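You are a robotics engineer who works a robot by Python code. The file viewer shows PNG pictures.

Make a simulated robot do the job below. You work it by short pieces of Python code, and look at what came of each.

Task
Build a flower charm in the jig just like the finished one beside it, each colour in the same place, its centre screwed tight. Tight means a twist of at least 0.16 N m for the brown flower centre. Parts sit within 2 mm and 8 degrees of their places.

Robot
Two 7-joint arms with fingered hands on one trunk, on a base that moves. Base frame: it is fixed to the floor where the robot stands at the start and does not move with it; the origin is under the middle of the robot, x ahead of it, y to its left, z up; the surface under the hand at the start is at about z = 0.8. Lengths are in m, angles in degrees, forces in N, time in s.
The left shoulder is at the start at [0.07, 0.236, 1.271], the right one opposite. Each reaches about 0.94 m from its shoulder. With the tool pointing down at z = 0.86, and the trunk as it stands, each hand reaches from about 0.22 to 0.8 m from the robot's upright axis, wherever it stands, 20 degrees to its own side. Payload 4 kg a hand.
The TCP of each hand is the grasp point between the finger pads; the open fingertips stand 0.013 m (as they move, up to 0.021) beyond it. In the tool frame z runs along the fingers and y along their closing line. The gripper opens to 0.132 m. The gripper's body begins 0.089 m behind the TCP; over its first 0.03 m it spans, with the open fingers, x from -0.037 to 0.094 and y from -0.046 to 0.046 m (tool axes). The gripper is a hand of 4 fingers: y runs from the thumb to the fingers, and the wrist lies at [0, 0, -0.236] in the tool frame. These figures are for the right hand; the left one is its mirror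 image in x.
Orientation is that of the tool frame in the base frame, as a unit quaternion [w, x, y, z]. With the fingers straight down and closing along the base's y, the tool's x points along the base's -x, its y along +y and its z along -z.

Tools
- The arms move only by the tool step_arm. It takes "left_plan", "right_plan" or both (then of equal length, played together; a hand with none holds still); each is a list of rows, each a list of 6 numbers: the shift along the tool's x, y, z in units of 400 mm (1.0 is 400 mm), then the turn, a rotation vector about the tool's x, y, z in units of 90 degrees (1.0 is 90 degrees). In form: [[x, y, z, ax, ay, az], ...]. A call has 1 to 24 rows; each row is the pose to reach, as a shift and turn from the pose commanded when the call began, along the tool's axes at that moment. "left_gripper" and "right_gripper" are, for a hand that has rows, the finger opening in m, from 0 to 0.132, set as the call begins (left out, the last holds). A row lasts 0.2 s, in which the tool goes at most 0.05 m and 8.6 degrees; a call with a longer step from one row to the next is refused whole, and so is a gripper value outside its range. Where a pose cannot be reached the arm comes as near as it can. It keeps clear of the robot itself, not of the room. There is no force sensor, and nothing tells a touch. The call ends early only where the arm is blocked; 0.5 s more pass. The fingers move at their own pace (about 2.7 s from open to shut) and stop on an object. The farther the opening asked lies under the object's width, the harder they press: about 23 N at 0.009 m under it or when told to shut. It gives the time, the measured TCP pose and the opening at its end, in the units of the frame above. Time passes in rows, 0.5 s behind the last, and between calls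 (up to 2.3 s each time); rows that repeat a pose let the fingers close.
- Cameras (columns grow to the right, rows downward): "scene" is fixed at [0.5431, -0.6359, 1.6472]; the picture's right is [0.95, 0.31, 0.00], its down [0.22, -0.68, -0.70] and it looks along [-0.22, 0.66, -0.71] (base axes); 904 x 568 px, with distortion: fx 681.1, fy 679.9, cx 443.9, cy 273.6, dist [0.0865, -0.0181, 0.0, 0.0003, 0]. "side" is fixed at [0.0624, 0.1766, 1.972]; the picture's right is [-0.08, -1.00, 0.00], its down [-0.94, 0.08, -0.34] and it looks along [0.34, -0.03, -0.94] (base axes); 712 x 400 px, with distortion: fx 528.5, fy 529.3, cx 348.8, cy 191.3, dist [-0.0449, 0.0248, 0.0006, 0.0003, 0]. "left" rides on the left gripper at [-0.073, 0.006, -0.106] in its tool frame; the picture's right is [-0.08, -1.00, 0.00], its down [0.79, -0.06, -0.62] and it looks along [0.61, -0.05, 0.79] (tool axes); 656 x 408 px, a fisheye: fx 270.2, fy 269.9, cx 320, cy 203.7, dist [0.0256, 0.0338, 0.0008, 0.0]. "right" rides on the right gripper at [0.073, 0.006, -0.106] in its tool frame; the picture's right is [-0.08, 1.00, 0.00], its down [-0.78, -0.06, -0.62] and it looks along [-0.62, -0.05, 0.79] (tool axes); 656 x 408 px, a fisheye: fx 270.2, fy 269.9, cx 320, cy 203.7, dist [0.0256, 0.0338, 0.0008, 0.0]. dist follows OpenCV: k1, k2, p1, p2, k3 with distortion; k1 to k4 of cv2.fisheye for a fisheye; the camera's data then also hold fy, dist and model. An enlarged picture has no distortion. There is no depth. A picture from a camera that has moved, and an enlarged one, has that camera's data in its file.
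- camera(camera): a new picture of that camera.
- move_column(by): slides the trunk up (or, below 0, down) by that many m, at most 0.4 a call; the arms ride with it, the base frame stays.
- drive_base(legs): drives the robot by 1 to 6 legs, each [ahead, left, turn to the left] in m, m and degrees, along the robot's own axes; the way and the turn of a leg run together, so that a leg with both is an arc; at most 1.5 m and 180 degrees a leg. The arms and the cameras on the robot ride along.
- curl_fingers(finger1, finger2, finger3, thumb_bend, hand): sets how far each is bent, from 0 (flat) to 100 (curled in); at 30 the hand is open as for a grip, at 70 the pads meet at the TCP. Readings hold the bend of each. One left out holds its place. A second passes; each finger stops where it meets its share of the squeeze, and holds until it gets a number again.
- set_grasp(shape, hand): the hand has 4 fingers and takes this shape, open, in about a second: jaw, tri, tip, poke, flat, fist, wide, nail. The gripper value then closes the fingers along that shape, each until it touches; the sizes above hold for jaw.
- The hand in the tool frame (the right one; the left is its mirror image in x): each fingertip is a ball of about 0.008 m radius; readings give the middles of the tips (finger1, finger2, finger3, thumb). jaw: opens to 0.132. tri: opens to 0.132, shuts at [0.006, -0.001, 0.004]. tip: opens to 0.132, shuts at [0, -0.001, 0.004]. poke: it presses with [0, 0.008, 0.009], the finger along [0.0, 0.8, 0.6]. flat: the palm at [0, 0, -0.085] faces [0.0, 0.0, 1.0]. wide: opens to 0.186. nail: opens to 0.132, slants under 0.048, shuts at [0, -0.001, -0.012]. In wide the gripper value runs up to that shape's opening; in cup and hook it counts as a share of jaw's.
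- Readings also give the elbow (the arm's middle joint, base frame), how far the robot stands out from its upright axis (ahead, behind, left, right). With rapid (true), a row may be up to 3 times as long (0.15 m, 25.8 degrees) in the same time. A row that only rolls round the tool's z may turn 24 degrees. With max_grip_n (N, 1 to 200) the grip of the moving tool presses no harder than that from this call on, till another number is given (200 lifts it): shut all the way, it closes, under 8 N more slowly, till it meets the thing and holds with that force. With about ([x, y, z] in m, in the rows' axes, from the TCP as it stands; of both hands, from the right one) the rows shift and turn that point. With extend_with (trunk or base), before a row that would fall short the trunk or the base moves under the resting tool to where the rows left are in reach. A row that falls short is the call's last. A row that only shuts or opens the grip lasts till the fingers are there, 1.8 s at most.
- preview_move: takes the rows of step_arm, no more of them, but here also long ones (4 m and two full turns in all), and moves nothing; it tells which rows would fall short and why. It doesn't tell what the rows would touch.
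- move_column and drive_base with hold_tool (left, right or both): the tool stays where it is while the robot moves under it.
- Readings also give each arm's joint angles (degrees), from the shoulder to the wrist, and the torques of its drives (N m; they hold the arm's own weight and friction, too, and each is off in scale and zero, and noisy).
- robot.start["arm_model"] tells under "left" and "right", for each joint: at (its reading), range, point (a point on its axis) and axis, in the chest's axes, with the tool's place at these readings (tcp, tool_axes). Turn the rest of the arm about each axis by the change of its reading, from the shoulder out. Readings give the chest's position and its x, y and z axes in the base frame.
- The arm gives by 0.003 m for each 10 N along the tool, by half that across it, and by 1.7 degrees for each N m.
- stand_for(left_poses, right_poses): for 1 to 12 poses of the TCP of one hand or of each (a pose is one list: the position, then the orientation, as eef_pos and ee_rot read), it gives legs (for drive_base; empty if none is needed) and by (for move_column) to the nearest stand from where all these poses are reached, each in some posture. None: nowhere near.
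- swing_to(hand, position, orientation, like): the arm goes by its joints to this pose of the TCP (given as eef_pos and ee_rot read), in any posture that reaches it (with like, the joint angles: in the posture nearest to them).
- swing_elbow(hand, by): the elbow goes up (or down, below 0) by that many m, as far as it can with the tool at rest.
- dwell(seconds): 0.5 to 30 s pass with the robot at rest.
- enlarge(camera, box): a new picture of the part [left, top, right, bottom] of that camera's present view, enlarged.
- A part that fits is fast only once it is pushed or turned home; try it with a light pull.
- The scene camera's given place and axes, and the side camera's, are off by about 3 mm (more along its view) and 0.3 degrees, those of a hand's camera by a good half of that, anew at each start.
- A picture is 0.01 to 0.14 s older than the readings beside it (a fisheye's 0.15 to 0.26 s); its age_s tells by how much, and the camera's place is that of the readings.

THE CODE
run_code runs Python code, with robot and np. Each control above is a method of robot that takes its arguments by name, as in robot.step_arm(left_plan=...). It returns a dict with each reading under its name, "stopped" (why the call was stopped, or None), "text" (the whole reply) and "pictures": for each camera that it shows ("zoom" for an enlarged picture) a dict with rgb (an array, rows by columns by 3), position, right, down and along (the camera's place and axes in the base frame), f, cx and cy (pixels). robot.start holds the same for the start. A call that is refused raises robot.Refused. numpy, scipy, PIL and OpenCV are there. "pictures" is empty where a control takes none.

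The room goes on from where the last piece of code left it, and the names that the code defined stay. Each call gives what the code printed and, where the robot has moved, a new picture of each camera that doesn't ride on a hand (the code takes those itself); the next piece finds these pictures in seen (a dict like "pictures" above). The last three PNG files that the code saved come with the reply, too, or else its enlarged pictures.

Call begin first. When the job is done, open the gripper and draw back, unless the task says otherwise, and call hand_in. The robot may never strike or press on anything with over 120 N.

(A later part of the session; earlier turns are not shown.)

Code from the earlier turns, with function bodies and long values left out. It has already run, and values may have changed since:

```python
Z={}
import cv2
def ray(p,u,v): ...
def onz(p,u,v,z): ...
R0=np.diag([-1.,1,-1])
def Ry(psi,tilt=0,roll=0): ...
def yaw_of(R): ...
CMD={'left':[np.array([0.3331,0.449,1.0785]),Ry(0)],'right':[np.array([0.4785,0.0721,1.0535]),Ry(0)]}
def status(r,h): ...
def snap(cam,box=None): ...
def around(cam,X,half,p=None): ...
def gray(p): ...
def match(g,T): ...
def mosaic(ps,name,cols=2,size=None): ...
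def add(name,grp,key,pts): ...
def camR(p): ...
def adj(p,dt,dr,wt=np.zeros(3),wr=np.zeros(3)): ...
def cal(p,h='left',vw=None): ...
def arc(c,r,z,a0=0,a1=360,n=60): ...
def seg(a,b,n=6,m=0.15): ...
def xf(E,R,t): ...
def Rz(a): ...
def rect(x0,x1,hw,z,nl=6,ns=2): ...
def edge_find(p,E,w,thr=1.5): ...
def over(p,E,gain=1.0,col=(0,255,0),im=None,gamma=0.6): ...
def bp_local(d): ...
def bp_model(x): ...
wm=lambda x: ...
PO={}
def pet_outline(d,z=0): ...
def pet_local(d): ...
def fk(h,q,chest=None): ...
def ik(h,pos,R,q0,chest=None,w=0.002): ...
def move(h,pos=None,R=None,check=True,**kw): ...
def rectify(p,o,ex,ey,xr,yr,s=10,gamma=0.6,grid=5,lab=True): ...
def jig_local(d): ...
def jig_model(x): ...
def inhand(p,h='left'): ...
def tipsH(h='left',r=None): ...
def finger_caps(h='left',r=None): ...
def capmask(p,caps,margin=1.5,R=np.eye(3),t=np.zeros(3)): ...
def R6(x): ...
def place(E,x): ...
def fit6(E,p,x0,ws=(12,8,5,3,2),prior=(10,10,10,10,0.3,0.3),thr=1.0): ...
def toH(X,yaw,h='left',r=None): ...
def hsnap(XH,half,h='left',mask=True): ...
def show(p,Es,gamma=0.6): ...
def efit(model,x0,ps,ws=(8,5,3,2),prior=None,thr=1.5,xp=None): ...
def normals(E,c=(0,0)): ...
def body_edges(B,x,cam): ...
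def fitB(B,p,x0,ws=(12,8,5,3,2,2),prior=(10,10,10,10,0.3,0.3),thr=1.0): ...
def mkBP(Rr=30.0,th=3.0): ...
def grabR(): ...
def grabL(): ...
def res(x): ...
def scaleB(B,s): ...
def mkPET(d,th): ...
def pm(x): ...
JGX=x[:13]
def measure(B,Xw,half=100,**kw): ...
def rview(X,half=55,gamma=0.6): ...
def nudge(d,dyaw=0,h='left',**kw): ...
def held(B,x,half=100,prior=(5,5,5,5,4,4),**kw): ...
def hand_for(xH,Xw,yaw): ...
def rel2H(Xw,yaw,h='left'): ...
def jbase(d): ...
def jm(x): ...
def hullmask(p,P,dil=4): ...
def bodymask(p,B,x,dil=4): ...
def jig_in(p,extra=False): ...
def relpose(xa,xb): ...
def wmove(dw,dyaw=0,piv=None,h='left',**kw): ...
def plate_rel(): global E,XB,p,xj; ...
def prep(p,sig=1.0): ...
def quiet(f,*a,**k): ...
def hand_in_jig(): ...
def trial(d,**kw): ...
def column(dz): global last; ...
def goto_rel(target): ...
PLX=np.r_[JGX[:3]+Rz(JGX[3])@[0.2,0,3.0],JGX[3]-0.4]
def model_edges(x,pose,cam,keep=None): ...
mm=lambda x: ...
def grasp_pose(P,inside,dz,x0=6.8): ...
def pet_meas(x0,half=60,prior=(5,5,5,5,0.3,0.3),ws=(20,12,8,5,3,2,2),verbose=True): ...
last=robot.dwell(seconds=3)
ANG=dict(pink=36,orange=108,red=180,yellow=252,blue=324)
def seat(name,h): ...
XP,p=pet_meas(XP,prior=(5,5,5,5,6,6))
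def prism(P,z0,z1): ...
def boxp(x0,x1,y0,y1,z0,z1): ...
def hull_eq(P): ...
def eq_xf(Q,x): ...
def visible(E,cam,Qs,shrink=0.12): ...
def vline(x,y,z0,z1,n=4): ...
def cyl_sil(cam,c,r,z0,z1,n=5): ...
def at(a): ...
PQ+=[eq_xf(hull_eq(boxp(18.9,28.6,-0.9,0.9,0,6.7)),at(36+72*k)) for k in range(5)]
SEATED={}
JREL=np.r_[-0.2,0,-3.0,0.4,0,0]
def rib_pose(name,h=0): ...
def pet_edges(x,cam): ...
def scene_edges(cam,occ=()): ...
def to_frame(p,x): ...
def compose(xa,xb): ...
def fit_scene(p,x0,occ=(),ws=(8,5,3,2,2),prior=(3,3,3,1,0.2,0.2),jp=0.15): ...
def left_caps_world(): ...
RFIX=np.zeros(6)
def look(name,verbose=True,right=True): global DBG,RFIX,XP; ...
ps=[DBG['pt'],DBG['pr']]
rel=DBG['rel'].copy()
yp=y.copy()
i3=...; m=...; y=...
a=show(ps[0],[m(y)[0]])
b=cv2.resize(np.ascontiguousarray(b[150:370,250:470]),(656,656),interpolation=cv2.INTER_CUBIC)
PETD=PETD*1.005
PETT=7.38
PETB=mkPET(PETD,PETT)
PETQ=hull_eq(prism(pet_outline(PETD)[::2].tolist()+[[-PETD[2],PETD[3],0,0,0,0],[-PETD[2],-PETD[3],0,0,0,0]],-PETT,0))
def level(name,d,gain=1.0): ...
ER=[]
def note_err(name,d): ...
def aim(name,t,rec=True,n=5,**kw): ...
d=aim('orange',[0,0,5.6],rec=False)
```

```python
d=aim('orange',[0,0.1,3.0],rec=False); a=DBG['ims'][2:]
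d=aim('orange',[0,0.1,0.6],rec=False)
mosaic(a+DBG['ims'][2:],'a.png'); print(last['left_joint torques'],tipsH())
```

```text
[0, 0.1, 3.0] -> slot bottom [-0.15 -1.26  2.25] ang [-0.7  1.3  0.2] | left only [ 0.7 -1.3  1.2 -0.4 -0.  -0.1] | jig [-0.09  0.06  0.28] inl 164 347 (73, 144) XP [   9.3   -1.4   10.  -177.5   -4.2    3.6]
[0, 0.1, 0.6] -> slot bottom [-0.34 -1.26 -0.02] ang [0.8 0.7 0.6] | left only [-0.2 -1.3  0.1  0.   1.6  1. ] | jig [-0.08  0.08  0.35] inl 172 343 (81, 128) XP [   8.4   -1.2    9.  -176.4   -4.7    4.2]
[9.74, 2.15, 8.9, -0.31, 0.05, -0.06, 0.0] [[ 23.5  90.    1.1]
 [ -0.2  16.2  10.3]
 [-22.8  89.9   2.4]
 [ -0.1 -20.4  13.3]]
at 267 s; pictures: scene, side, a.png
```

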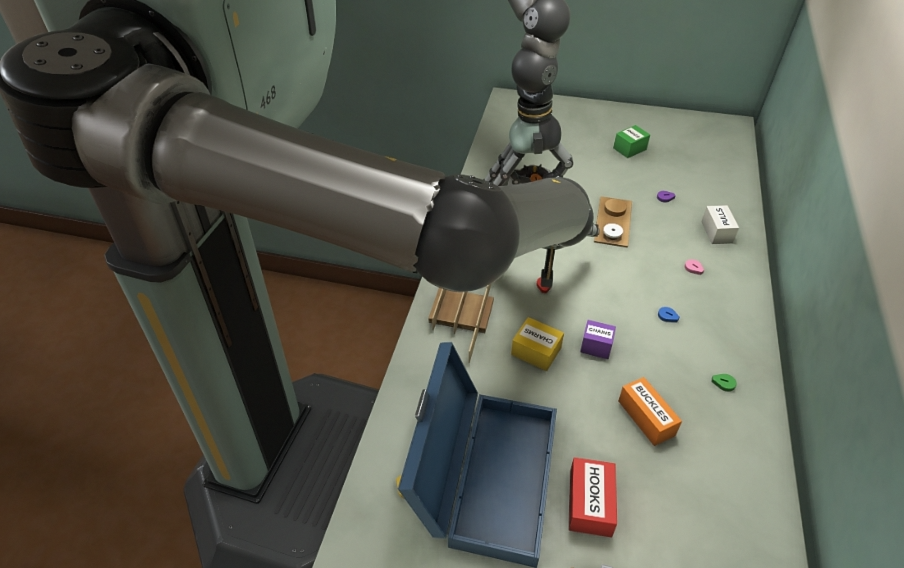

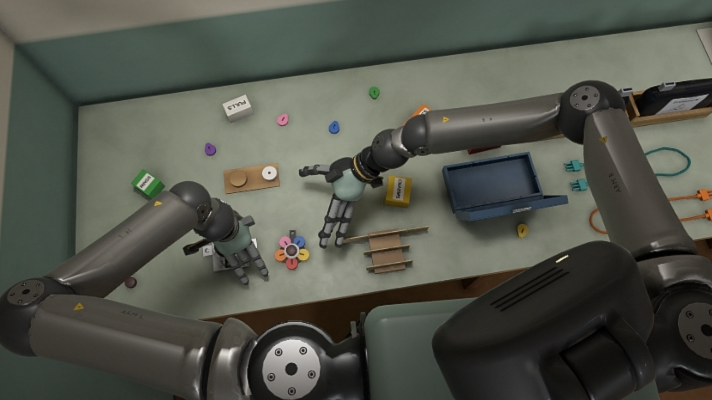

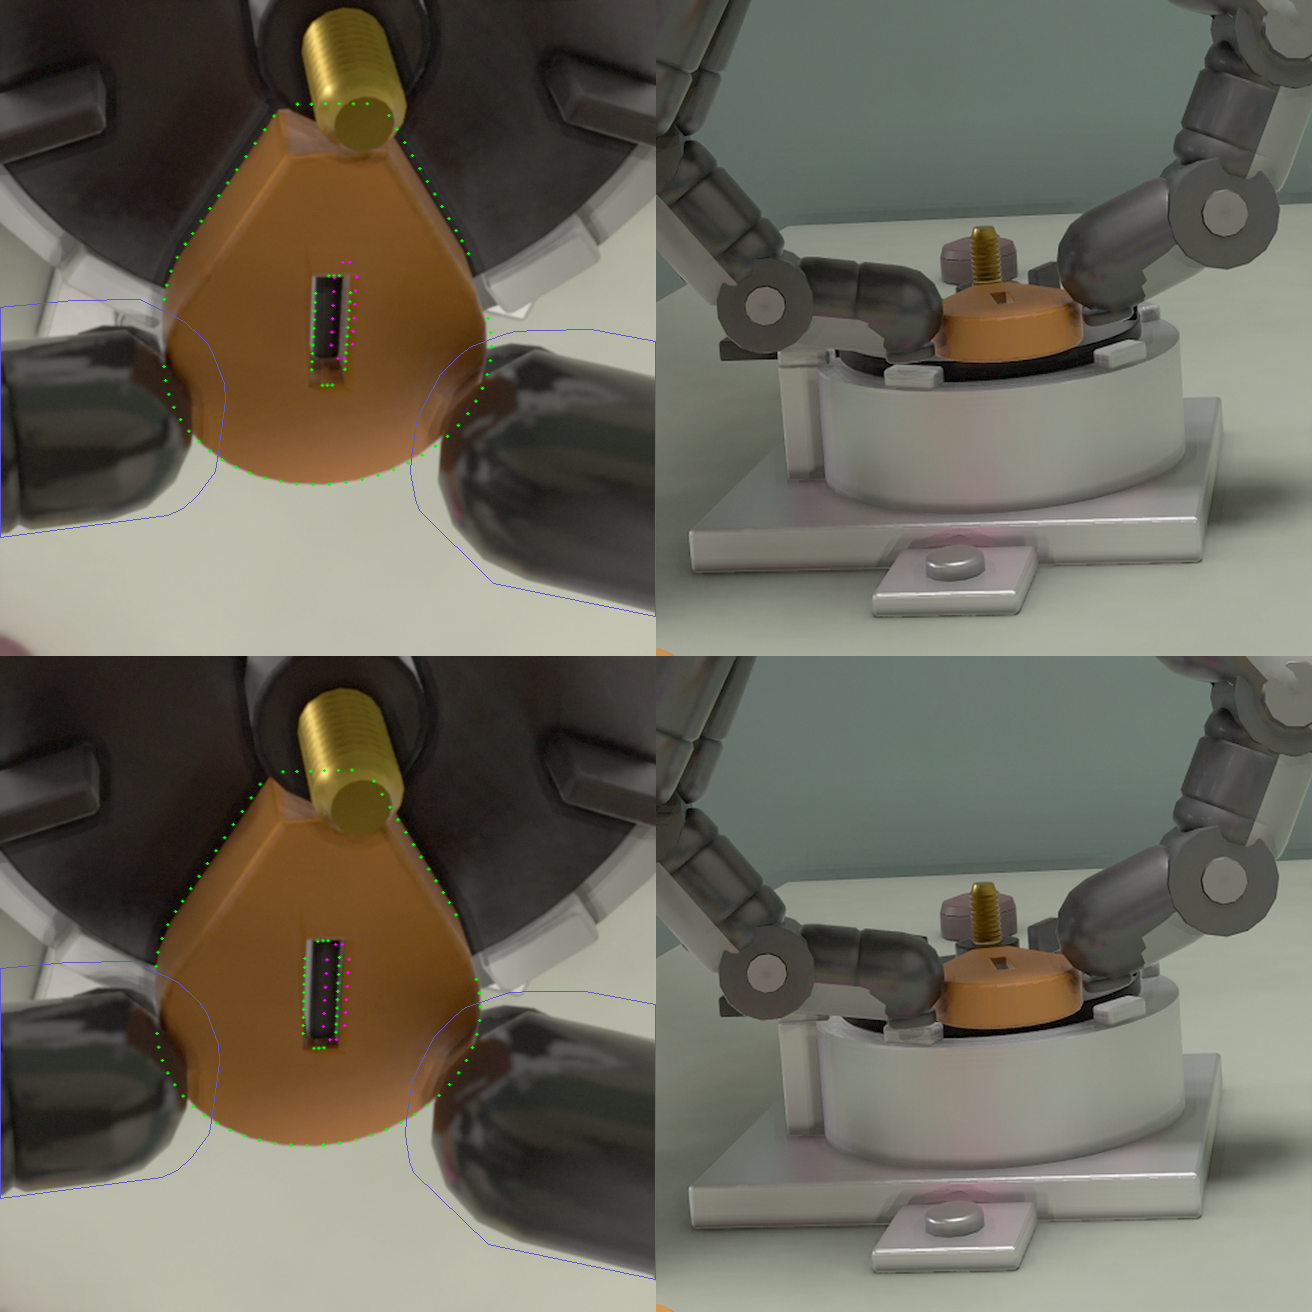

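```python
move('left',grip=0.034,hold=8); print(tipsH()[[1,3]])
wmove([0,0,20],step=0.004)
SEATED['orange']=rib_pose('orange')
def survey(names=None):
    global PLX,JREL
    xs0=rel2H(PLX[:3],PLX[3]); pw=hsnap(xs0,105)
    xs,i1,Es=fit_scene(pw,xs0,ws=(12,8,5,3,2,2),jp=1.0)
    JREL=JREL+[xs[6],xs[7],0,xs[8],0,0]
    R=Rz(JGX[3]-JREL[3]); PLX=np.r_[JGX[:3]-R@JREL[:3],JGX[3]-JREL[3]]
    print('JREL',np.round(JREL,2),'PLX',np.round(PLX,1),i1['inl'],i1['n']); q=to_frame(pw,xs[:6]); EE=[]
    for n in (names or list(SEATED)):
        x,info=fitB(PETB,q,SEATED[n],ws=(8,5,3,2,2),prior=(1,1,0.5,4,1,1)); print(n,np.round(relpose(x,rib_pose(n)),2),info['inl'],info['n']); EE.append(body_edges(PETB,x,q['position']))
    im,pr=rview(PLX[:3]*1e-3+[0,0,0.003],48)
    return [show(pw,[Es]),im]
move('left',[0.372,0.415,0.875],Ry(112),grip=0.09,hold=8)
mosaic(survey(),'a.png')
```

```text
left t 270.4 pos [0.3813, 0.3912, 0.8336] yaw 108.6 err mm [-0.7  0.1  0. ] deg [-0.1  0.1  0.2] gap 0.0337 stop None q [84.5, 78.0, -118.0, 118.5, -54.2, -19.0, -36.8]
[[  0.8  24.9   9.9]
 [  0.6 -27.7  11.6]]
left t 274.0 pos [0.3699, 0.4158, 0.8728] yaw 112.0 err mm [-2.1  0.8 -2.2] deg [-0.1  0.1  0. ] gap 0.0878 stop None q [89.4, 79.6, -114.1, 118.1, -67.8, -11.5, -31.8]
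JREL [-0.85 -0.26 -3.    0.83  0.    0.  ] PLX [371.4 422.  836.4 183.5] 293 496
orange [-0.03  0.12 -0.2   1.22  0.17  0.28] 71 92
at 274 s; pictures: scene, side, a.png
```

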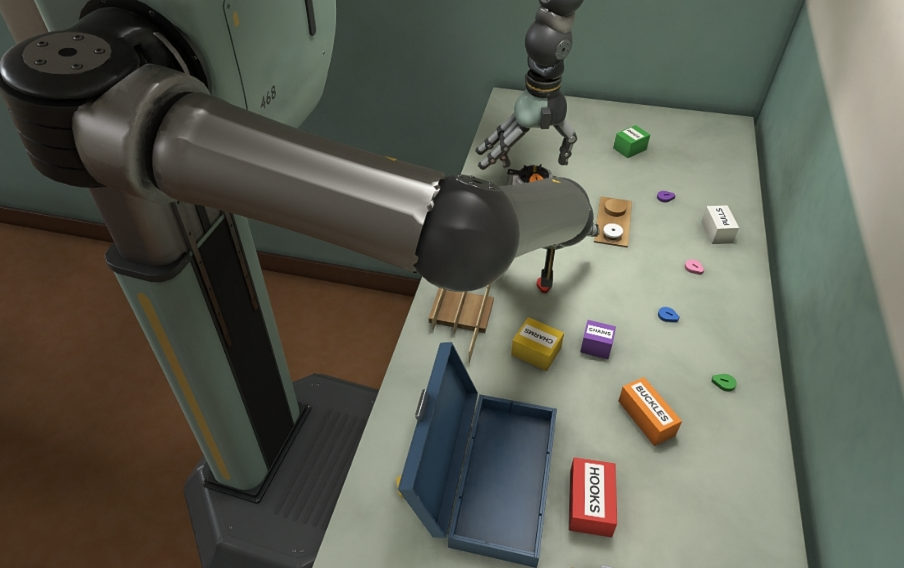

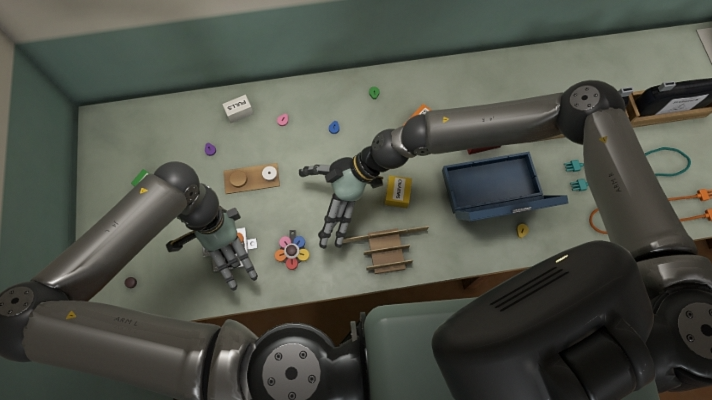

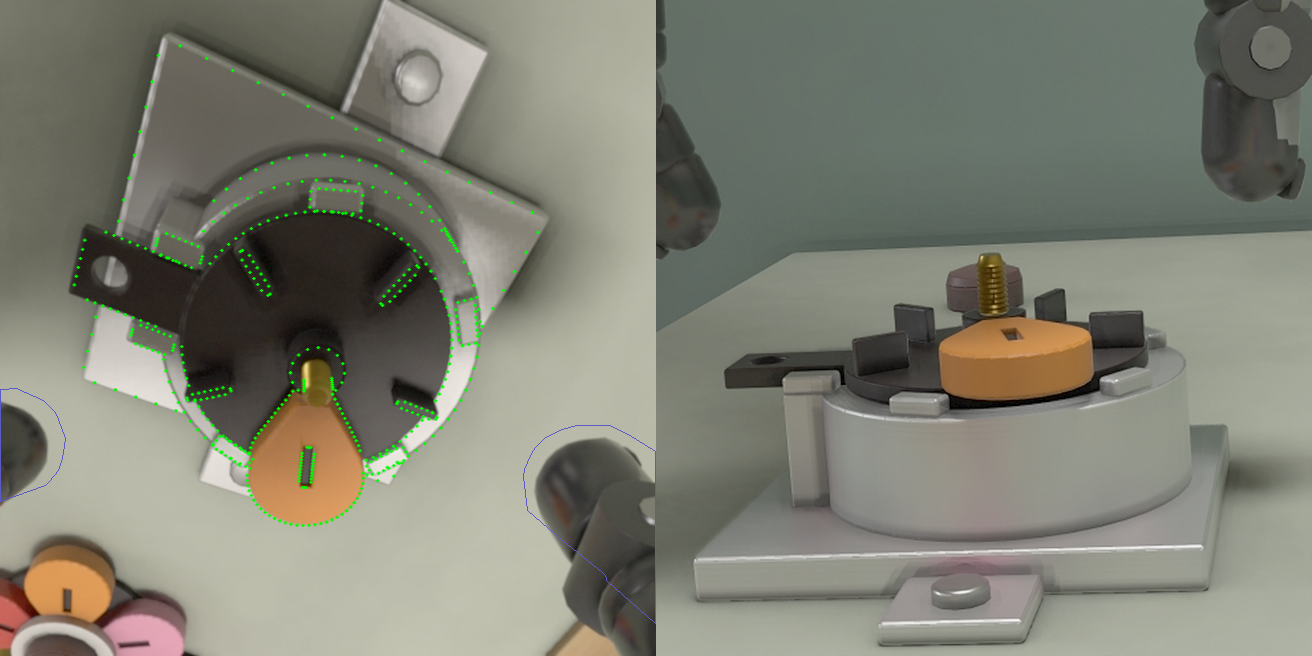

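```python
b=Z['b.png']
print('PULLS',[np.round(onz(b,u,v,z)*1000) for u,v,z in [(229,108,0.805),(172,131,0.805),(210,62,0.835),(225,96,0.835)]])
print('CHAINS',[np.round(onz(b,u,v,z)*1000) for u,v,z in [(521,250,0.805),(559,248,0.805),(519,193,0.835),(557,192,0.835)]])
def coarse(p,x0,col):
    # colour blob -> first guess of the petal pose
    a=p['rgb'].astype(float); hsv=cv2.cvtColor(p['rgb'],cv2.COLOR_RGB2HSV).astype(int); Hh,Ss=hsv[...,0],hsv[...,1]
    m=dict(pink=((Hh>155)|(Hh<4))&(Ss>50),red=((Hh>170)|(Hh<8))&(Ss>120),blue=(Hh>95)&(Hh<125)&(Ss>80),yellow=(Hh>17)&(Hh<32)&(Ss>140),orange=(Hh>7)&(Hh<18)&(Ss>140))[col]&(hsv[...,2]>25)
    n,lab,st,c=cv2.connectedComponentsWithStats(m.astype(np.uint8)); i=1+np.argmax(st[1:,4])
    cs,_=cv2.findContours((lab==i).astype(np.uint8),cv2.RETR_EXTERNAL,cv2.CHAIN_APPROX_NONE); f=np.zeros(m.shape,np.uint8); cv2.drawContours(f,cs,-1,1,-1)
    ys,xs=np.nonzero(f); o=pet_outline(PETD); P3=np.r_[o,o-[0,0,PETT,0,0,0]]; best=None
    for dy in range(-20,21,4):
        x=np.r_[x0[:3],x0[3]+dy,x0[4:]].astype(float)
        for it in range(3):
            hm=hullmask(p,place(P3,x),0); yy,xx=np.nonzero(hm); R=R6(x)
            def hit(u,v): o_,d_=ray(p,u,v); o_=o_*1000; return o_+d_*((x[:3]-o_)@R[:,2])/(d_@R[:,2])
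            x[:3]+=hit(xs.mean(),ys.mean())-hit(xx.mean(),yy.mean())
        hm=hullmask(p,place(P3,x),0); iou=(hm&(f>0)).sum()/(hm|(f>0)).sum()
        if best is None or iou>best[0]: best=(iou,x)
    return best[1],best[0]
def find_petal(P,col,h='left'):
    x0=np.r_[toH(P[:3],P[3],h),0,0]; p=hsnap(x0,60,h); x1,iou=coarse(p,x0,col); x,info=fitB(PETB,p,x1,ws=(12,8,5,3,2,2),prior=(5,5,5,5,0.3,0.3))
    Rh=CMD[h][1]@R0; Pw=np.r_[CMD[h][0]*1000+Rh@x[:3],yaw_of(CMD[h][1])+x[3]]
    print(col,'iou %.2f'%iou,np.round(x,1),info['inl'],info['n'],'world',np.round(Pw,1)); return Pw,x,p
PK=np.array([684,287,810,143.3])
move('left',[0.45,0.45,0.92],Ry(125),grip=0.037,verbose=False)
move('left',[0.62,0.40,0.92],Ry(143),verbose=False)
pos,psi=grasp_pose(PK,False,-55); move('left',pos,Ry(psi),hold=3)
PK,x,p=find_petal(PK,'pink')
mosaic([show(p,[body_edges(PETB,x,p['position'])]),snap('left')],'a.png')
```

```text
PULLS [array([711., 362., 805.]), array([690., 419., 805.]), array([747., 375., 835.]), array([708., 361., 835.])]
CHAINS [array([534.,  85., 805.]), array([533.,  48., 805.]), array([581.,  83., 835.]), array([579.,  47., 835.])]
left t 279.2 pos [0.677, 0.29, 0.8647] yaw 143.3 err mm [-0.8 -0.  -0.3] deg [-0.1  0.1 -0. ] gap 0.0372 stop None q [85.2, 20.1, -114.2, 41.4, -68.9, 15.9, -11.4]
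pink iou 0.97 [ -7.8  -2.9 -57.2   2.3  -0.   -0. ] 76 92 world [685.7 287.7 807.8 145.6]
at 279 s; pictures: scene, side, a.png
```

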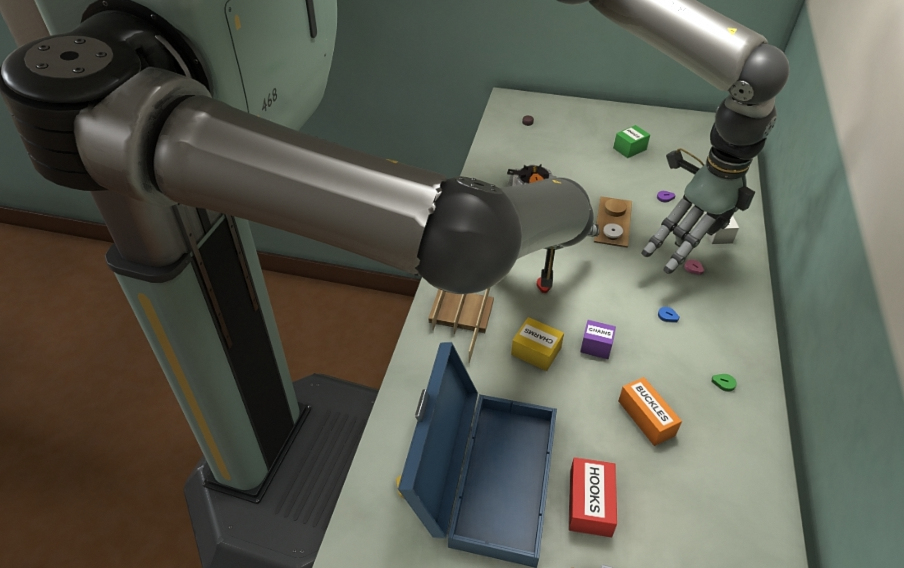

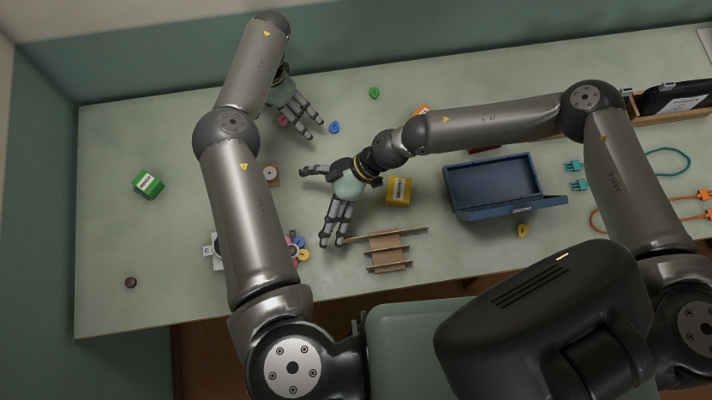

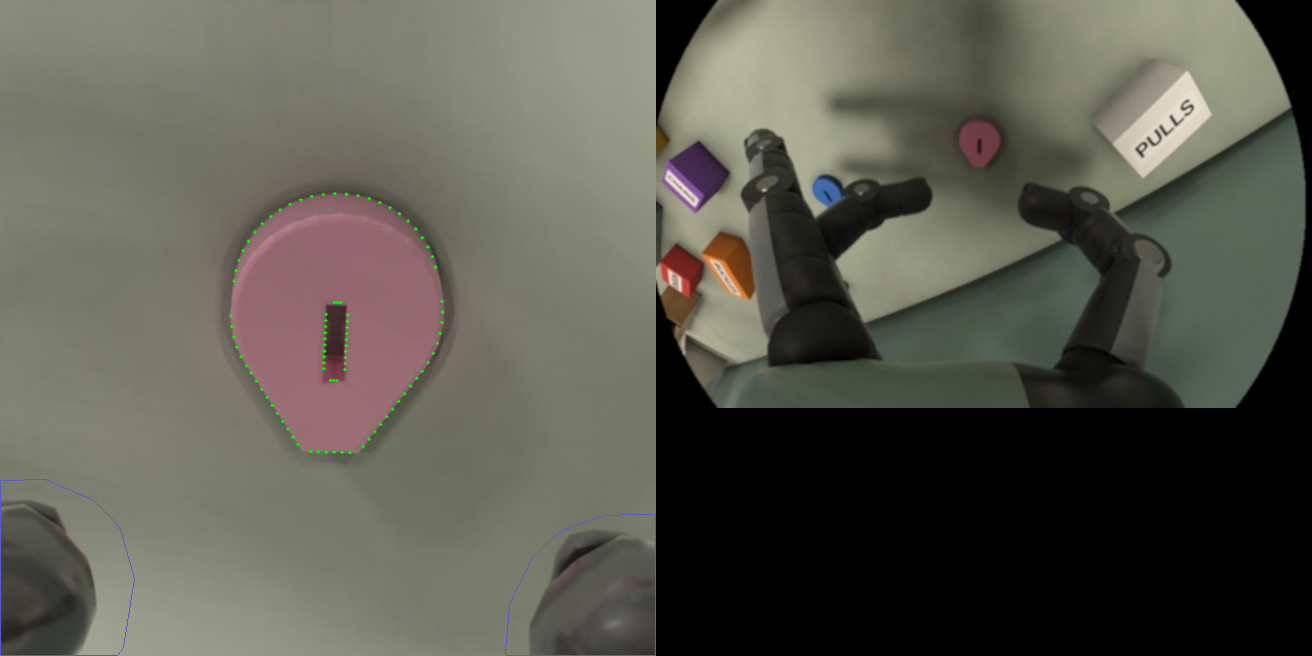

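```python
def pick_petal(P,col,inside,xo=6.3,zt=9.7,yt=-0.4):
    global XP
    sx=xo if inside else -xo; ty=180 if inside else 0; psi=P[3]+ty; cur=yaw_of(CMD['left'][1]); psi=cur+(psi-cur+180)%360-180
    move('left',(P[:3]-Rz(psi)@[sx,yt,-10])*1e-3,Ry(psi),hold=3,step=0.015,verbose=False)
    P,x,p=find_petal(P,col); dy=(x[3]-ty+180)%360-180
    nudge([x[0]-sx,x[1]-yt,x[2]-5],dy if abs(dy)>0.7 else 0); x,p=pet_meas([sx,yt,5,ty])
    nudge([0.6*(x[0]-sx),0.6*(x[1]-yt),x[2]-zt]); x,p=pet_meas([sx,yt,zt,ty])
    for k in range(4):
        e=x[:3]-[sx,yt,zt]
        if abs(e[0])<0.7 and abs(e[1])<1.0 and abs(e[2])<0.7: break
        nudge(0.6*e); x,p=pet_meas([sx,yt,zt,ty])
    move('left',grip=0.0,max_grip_n=5,hold=12,verbose=False)
    x,p=pet_meas(x,prior=(5,5,5,5,4,4))
    nudge([0,0,15],step=0.003,hold=8); XP,p=pet_meas(x,prior=(5,5,5,5,6,6)); status(last,'left'); print(tipsH())
    return p
p=pick_petal(PK,'pink',False)
mosaic([show(p,[body_edges(PETB,XP,p['position'])]),snap('left')],'a.png')
```

```text
pink iou 0.98 [ -5.3  -0.8 -10.2   0.2  -0.1  -0. ] 72 92 world [685.1 288.6 807.6 145.8]
petal [-8.78 -0.37  6.4  -0.01 -0.06 -0.01] 89 62 0.59 [0.17 0.04 0.24 0.51 0.28 0.27]
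petal [-6.17  0.05  9.46  0.1  -0.08 -0.01] 89 59 0.63 [0.16 0.04 0.22 0.49 0.28 0.27]
petal [-7.16 -1.97  8.46 -2.34  3.4   1.27] 72 55 0.32 [0.27 0.05 0.42 0.51 0.83 0.87]
petal [-7.04 -2.73  8.33 -2.6   8.54  2.27] 73 61 0.29 [0.25 0.05 0.38 0.49 0.76 0.75]
left t 290.0 pos [0.6812, 0.2899, 0.8153] yaw 145.3 err mm [ 0.3 -1.   1. ] deg [-0.   0.3 -0.2] gap 0.0195 stop None q [78.7, 13.5, -117.2, 27.2, -65.2, 20.3, -13.7]
[[ 22.8  82.5  -3. ]
 [  0.1  16.   10.8]
 [-22.8  91.6   3.3]
 [  0.3 -22.5  11.5]]
at 290 s; pictures: scene, side, a.png
```

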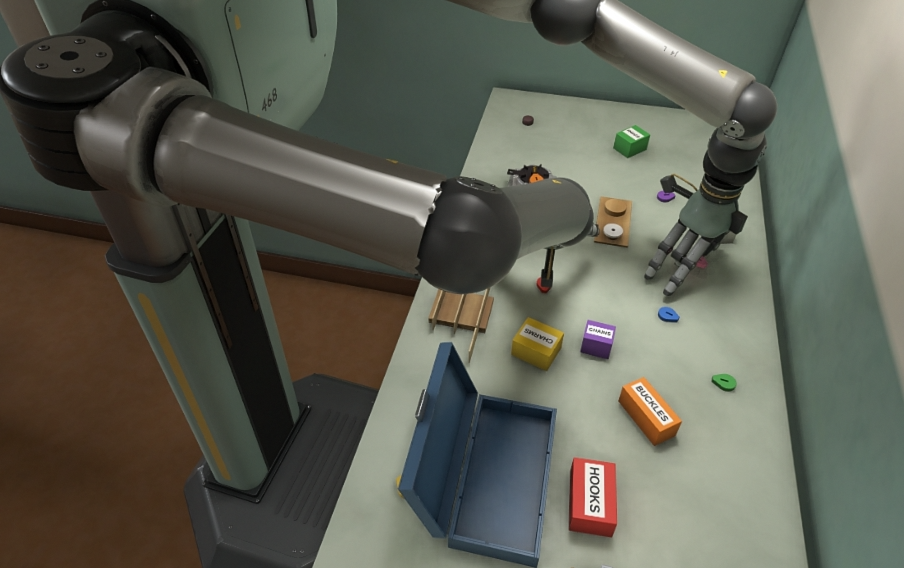

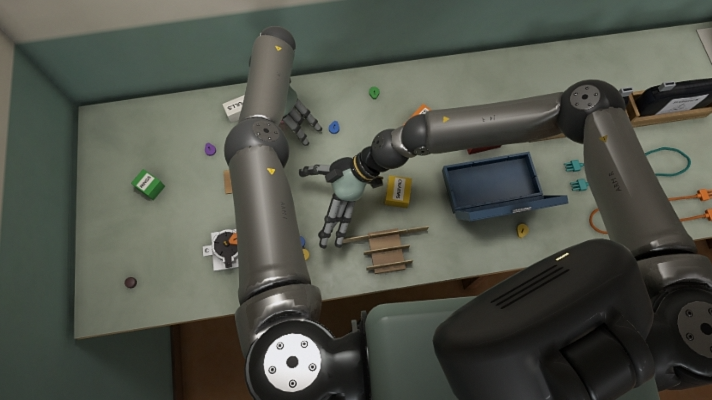

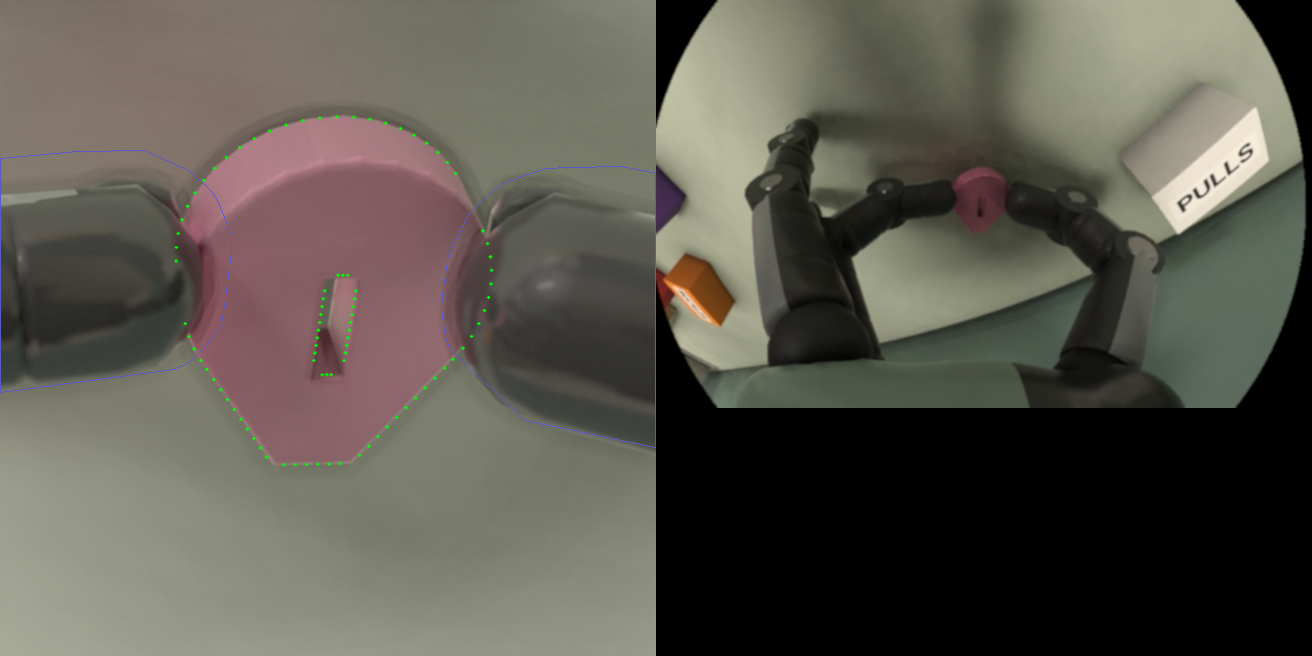

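```python
for i in range(3):
    last=robot.dwell(seconds=2); XP,p=pet_meas(XP,prior=(5,5,5,5,6,6),ws=(8,5,3,2,2)); print(tipsH()[[1,3]].ravel(),last['left_finger_gap'])
f=snap('right'); pr=around('right',CMD['left'][0]+[0,0,0.01],35,f)
mosaic([show(p,[body_edges(PETB,XP,p['position'])]),np.rot90(pr['rgb'],2)],'a.png')
```

```text
petal [-7.   -2.21  8.14 -2.77  6.92  2.44] 73 59 0.38 [0.27 0.05 0.43 0.56 0.83 0.85]
[  0.1  16.   10.8   0.3 -22.5  11.5] 0.0191
petal [-7.07 -2.19  8.02 -2.75  6.79  2.39] 73 59 0.35 [0.27 0.05 0.42 0.54 0.82 0.86]
[  0.1  16.   10.8   0.3 -22.5  11.5] 0.0191
petal [-7.07 -2.19  8.02 -2.74  6.81  2.38] 73 59 0.31 [0.27 0.06 0.42 0.54 0.82 0.85]
[  0.1  16.   10.8   0.3 -22.5  11.5] 0.0191
at 296 s; pictures: scene, side, a.png
```

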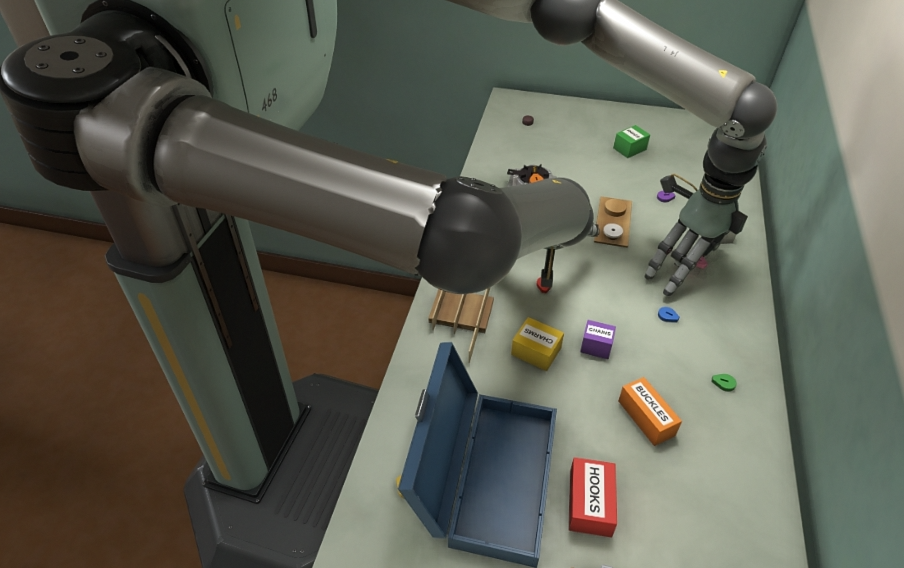

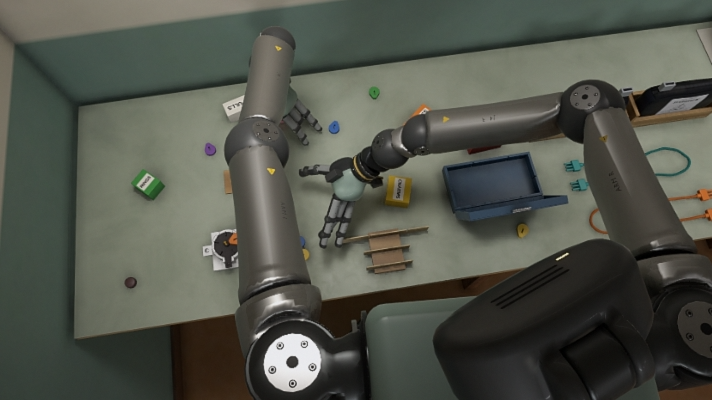

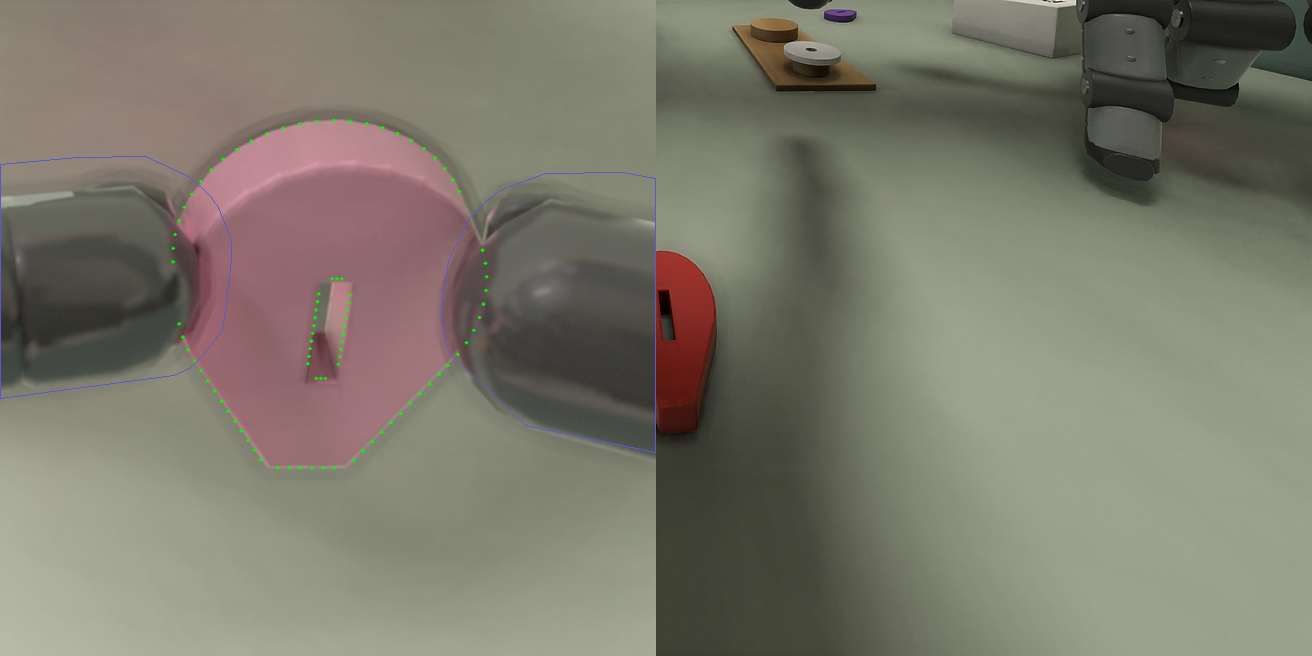

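```python
def mkPET(d,th,b=0.0):
    o=pet_outline(d,-b); return [(o,normals(o,(2,0)),th-b,'sil'),(rect(-d[4],d[4],d[5],0,8,3),None,0,'')]
pcs=[cal(PO[y]['z']) for y in PO]+[p]
xs_=[fitB(PETB,q,[557.1,228.8,809.3,-96.4])[0] for q in pcs[:3]]+[XP]
FACE=[]
for q,xx in zip(pcs,xs_):
    o=PETB[0][0]; c=R6(xx).T@(q['position']*1000-xx[:3]); FACE.append(((c-o[:,:3])*PETB[0][1]).sum(1)>0)
def pm(y):
    out=[]
    for k in range(4):
        B=mkPET(y[:6],y[6],y[7]); E=np.concatenate([b[0] for b in B]).copy(); E[:66][FACE[k],2]=-y[6]
        E=np.r_[E,E[66:][-6:],E[66:][-6:]]; out.append(place(E,y[8+6*k:14+6*k]))
    return out
y,info=efit(pm,np.r_[PETD,PETT,0.3,np.concatenate(xs_)],pcs,ws=(6,4,3,2,2),thr=1.0,prior=[0.001,1,1,1,1,1,0.1,1]+[3,3,3,3,0.2,0.2]*3+[3,3,3,3,3,3]); print(PETD,PETT); print(y[:8],info); print(y[8:].reshape(4,6))
mosaic([over(q,e) for q,e in zip(pcs,pm(y))],'a.png'); YB=y
```

```text
[13.5072  3.2662 16.3413  3.8592  5.4772  1.3869] 7.38
[13.5072  3.5017 16.1641  3.7993  5.539   1.491   7.3833  0.513 ] {'n': 381, 'inl': 351, 'med': 0.16, 'sd': array([0.  , 0.05, 0.09, 0.07, 0.04, 0.03])}
[[557.1269 228.9401 810.1272 -96.0065   0.0406  -0.0145]
 [556.7566 228.1989 809.2655 -96.4751   0.0242   0.0324]
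 [558.2281 229.4227 808.8239 -96.4219  -0.0665  -0.0198]
 [ -6.7962  -2.1834   8.9434  -2.5492   6.7882   2.7227]]
at 296 s; pictures: a.png
```

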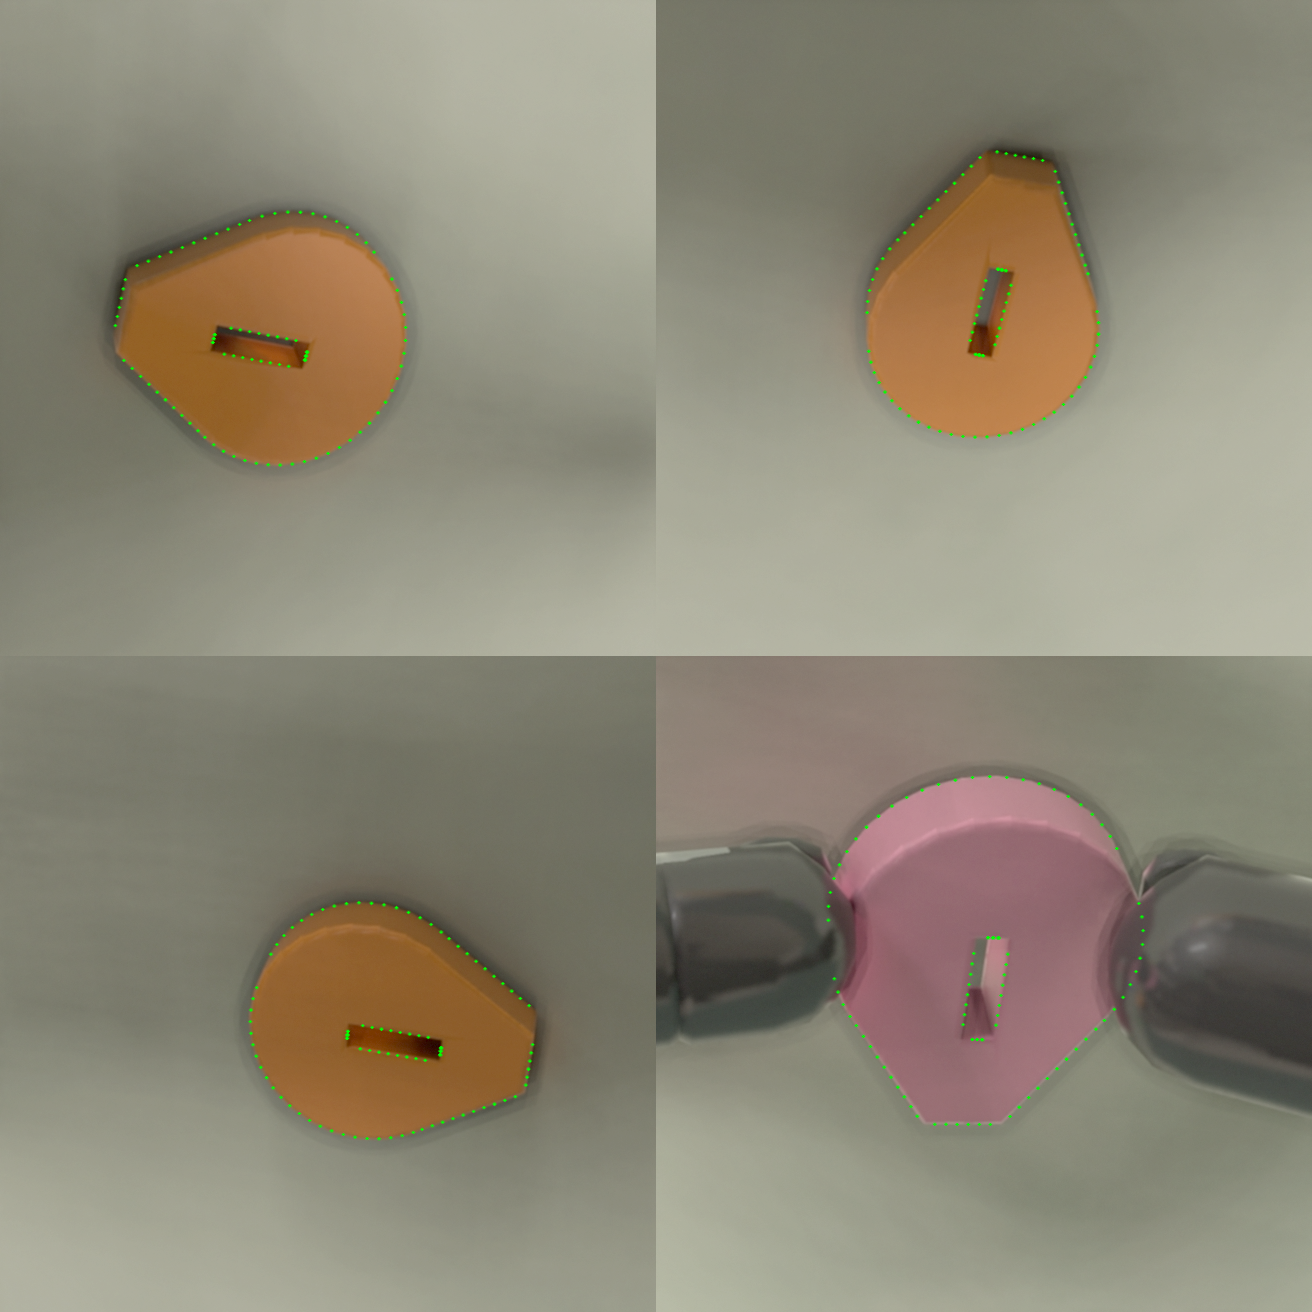

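```python
PETD=YB[:6].copy(); PETT=YB[6]; PETB=mkPET(PETD,PETT,YB[7]); XP=YB[-6:].copy()
def look(name,verbose=True,right=False,tp=1.0):
    global XP,RFIX,DBG
    xs0=rel2H(PLX[:3],PLX[3]); pw=hsnap(xs0,118); pt=hsnap(XP,60)
    xs,i1,Es=fit_scene(pw,xs0,[relpose(XP,xs0)],ws=(12,8,5,3,2,2),jp=0.3); rel=relpose(XP,xs[:6]); ptP=to_frame(pt,xs[:6]); ims=[show(pw,[Es])]; ps=[ptP]; i2=None
    pr=around('right',PLX[:3]*1e-3+[0,0,-0.003],48)
    Qs=PQ+[eq_xf(PETQ,x) for x in SEATED.values()]
    def pfit(ps,rel,ws):
        xp=rel.copy()
        for w in ws:
            L=[]
            for q in ps:
                E=pet_edges(rel,q['position']); E=E[visible(E,q['position'],Qs,-0.3)]; L.append(xf(E-np.r_[rel[:3],0,0,0],R6(rel).T,0))
            rel,i3=efit(lambda y:[place(E,y) for E in L],rel,ps,ws=(w,),prior=(2*tp,2*tp,0.5*tp,2*tp,2*tp,2*tp),thr=1.0,xp=xp)
        return rel,i3,L
    rel,i3,L=pfit(ps,rel,(10,6,4,2,2)); rel1=rel.copy(); XP=compose(xs[:6],rel)
    if right:
        caps,Rh,t=left_caps_world(); xr0=np.r_[PLX,0,0]+RFIX; pr['mask']=capmask(pr,caps,2.0,Rh,t+RFIX[:3])
        xr,i2,Er=fit_scene(pr,xr0,[rel],ws=(16,12,8,5,3,2,2),prior=(3,3,3,0.4,0.3,0.3),jp=0.05); RFIX=xr[:6]-np.r_[PLX,0,0]
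        prP=to_frame(pr,xr[:6]); ims.append(np.rot90(show(prP,[xf(Er-np.r_[xr[:3],0,0,0],R6(xr[:6]).T,0),pet_edges(rel,prP['position'])]),2))
    else: ims.append(np.rot90((255*(pr['rgb']/255.)**0.6).astype(np.uint8),2))
    rib=place(rect(-4.85,4.85,0.9,6.7-PETT),rib_pose(name))
    ims.append(show(ptP,[pet_edges(rel,ptP['position']),rib])); ims.append((255*(pt['rgb']/255.)**0.5).astype(np.uint8))
    d=relpose(rel,rib_pose(name)); bot=d[:3]+R6(d)@[0,0,-PETT]+[0,0,PETT]
    DBG=dict(ims=ims,xs=xs,rel=rel,pt=ptP)
    if verbose: print('slot bottom',np.round(bot,2),'ang',np.round(d[3:],1),'| jig',np.round(xs[6:],2),'inl',i1['inl'],i1['n'],i3['inl'],i3['n'],'XP',np.round(XP,1))
    return np.r_[bot,d[3:]]
wmove([-15,0,70],step=0.012)
move('left',[0.58,0.44,0.90],Ry(160),step=0.025,rstep=5,verbose=False)
move('left',[0.42,0.46,0.90],Ry(180),step=0.025,rstep=5,verbose=False)
pos,R=hand_for(XP,*seat('pink',45)); move('left',pos,R,step=0.02,rstep=5)
XP,p=pet_meas(XP,prior=(5,5,5,5,6,6),ws=(12,8,5,3,2,2))
pos,R=hand_for(XP,*seat('pink',16)); move('left',pos,R,step=0.008,hold=3)
d=look('pink',right=True); mosaic(DBG['ims'],'a.png')
```

```text
left t 305.0 pos [0.348, 0.3998, 0.8798] yaw -137.9 err mm [-0.5 -1.5 -0.2] deg [ 0.3  0.1 -0. ] gap 0.0192 stop None q [80.2, 74.8, -102.5, 119.6, -79.2, -11.2, 86.6]
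petal [-6.77 -1.44  8.95 -2.79  5.39  1.88] 69 59 0.24 [0.24 0.05 0.36 0.54 0.73 0.61]
left t 307.2 pos [0.3484, 0.401, 0.8503] yaw -137.9 err mm [ 0.1 -0.7 -0.7] deg [-0.   0.2 -0.2] gap 0.0192 stop None q [76.4, 74.5, -103.7, 117.2, -73.2, -14.4, 83.7]
slot bottom [-0.48  0.43 16.35] ang [-0.4 -0.8  0.4] | jig [ 0.04  0.19 -0.32] inl 141 247 68 69 XP [-6.8 -1.4  8.9 -2.8  4.6  2.3]
at 307 s; pictures: scene, side, a.png
```

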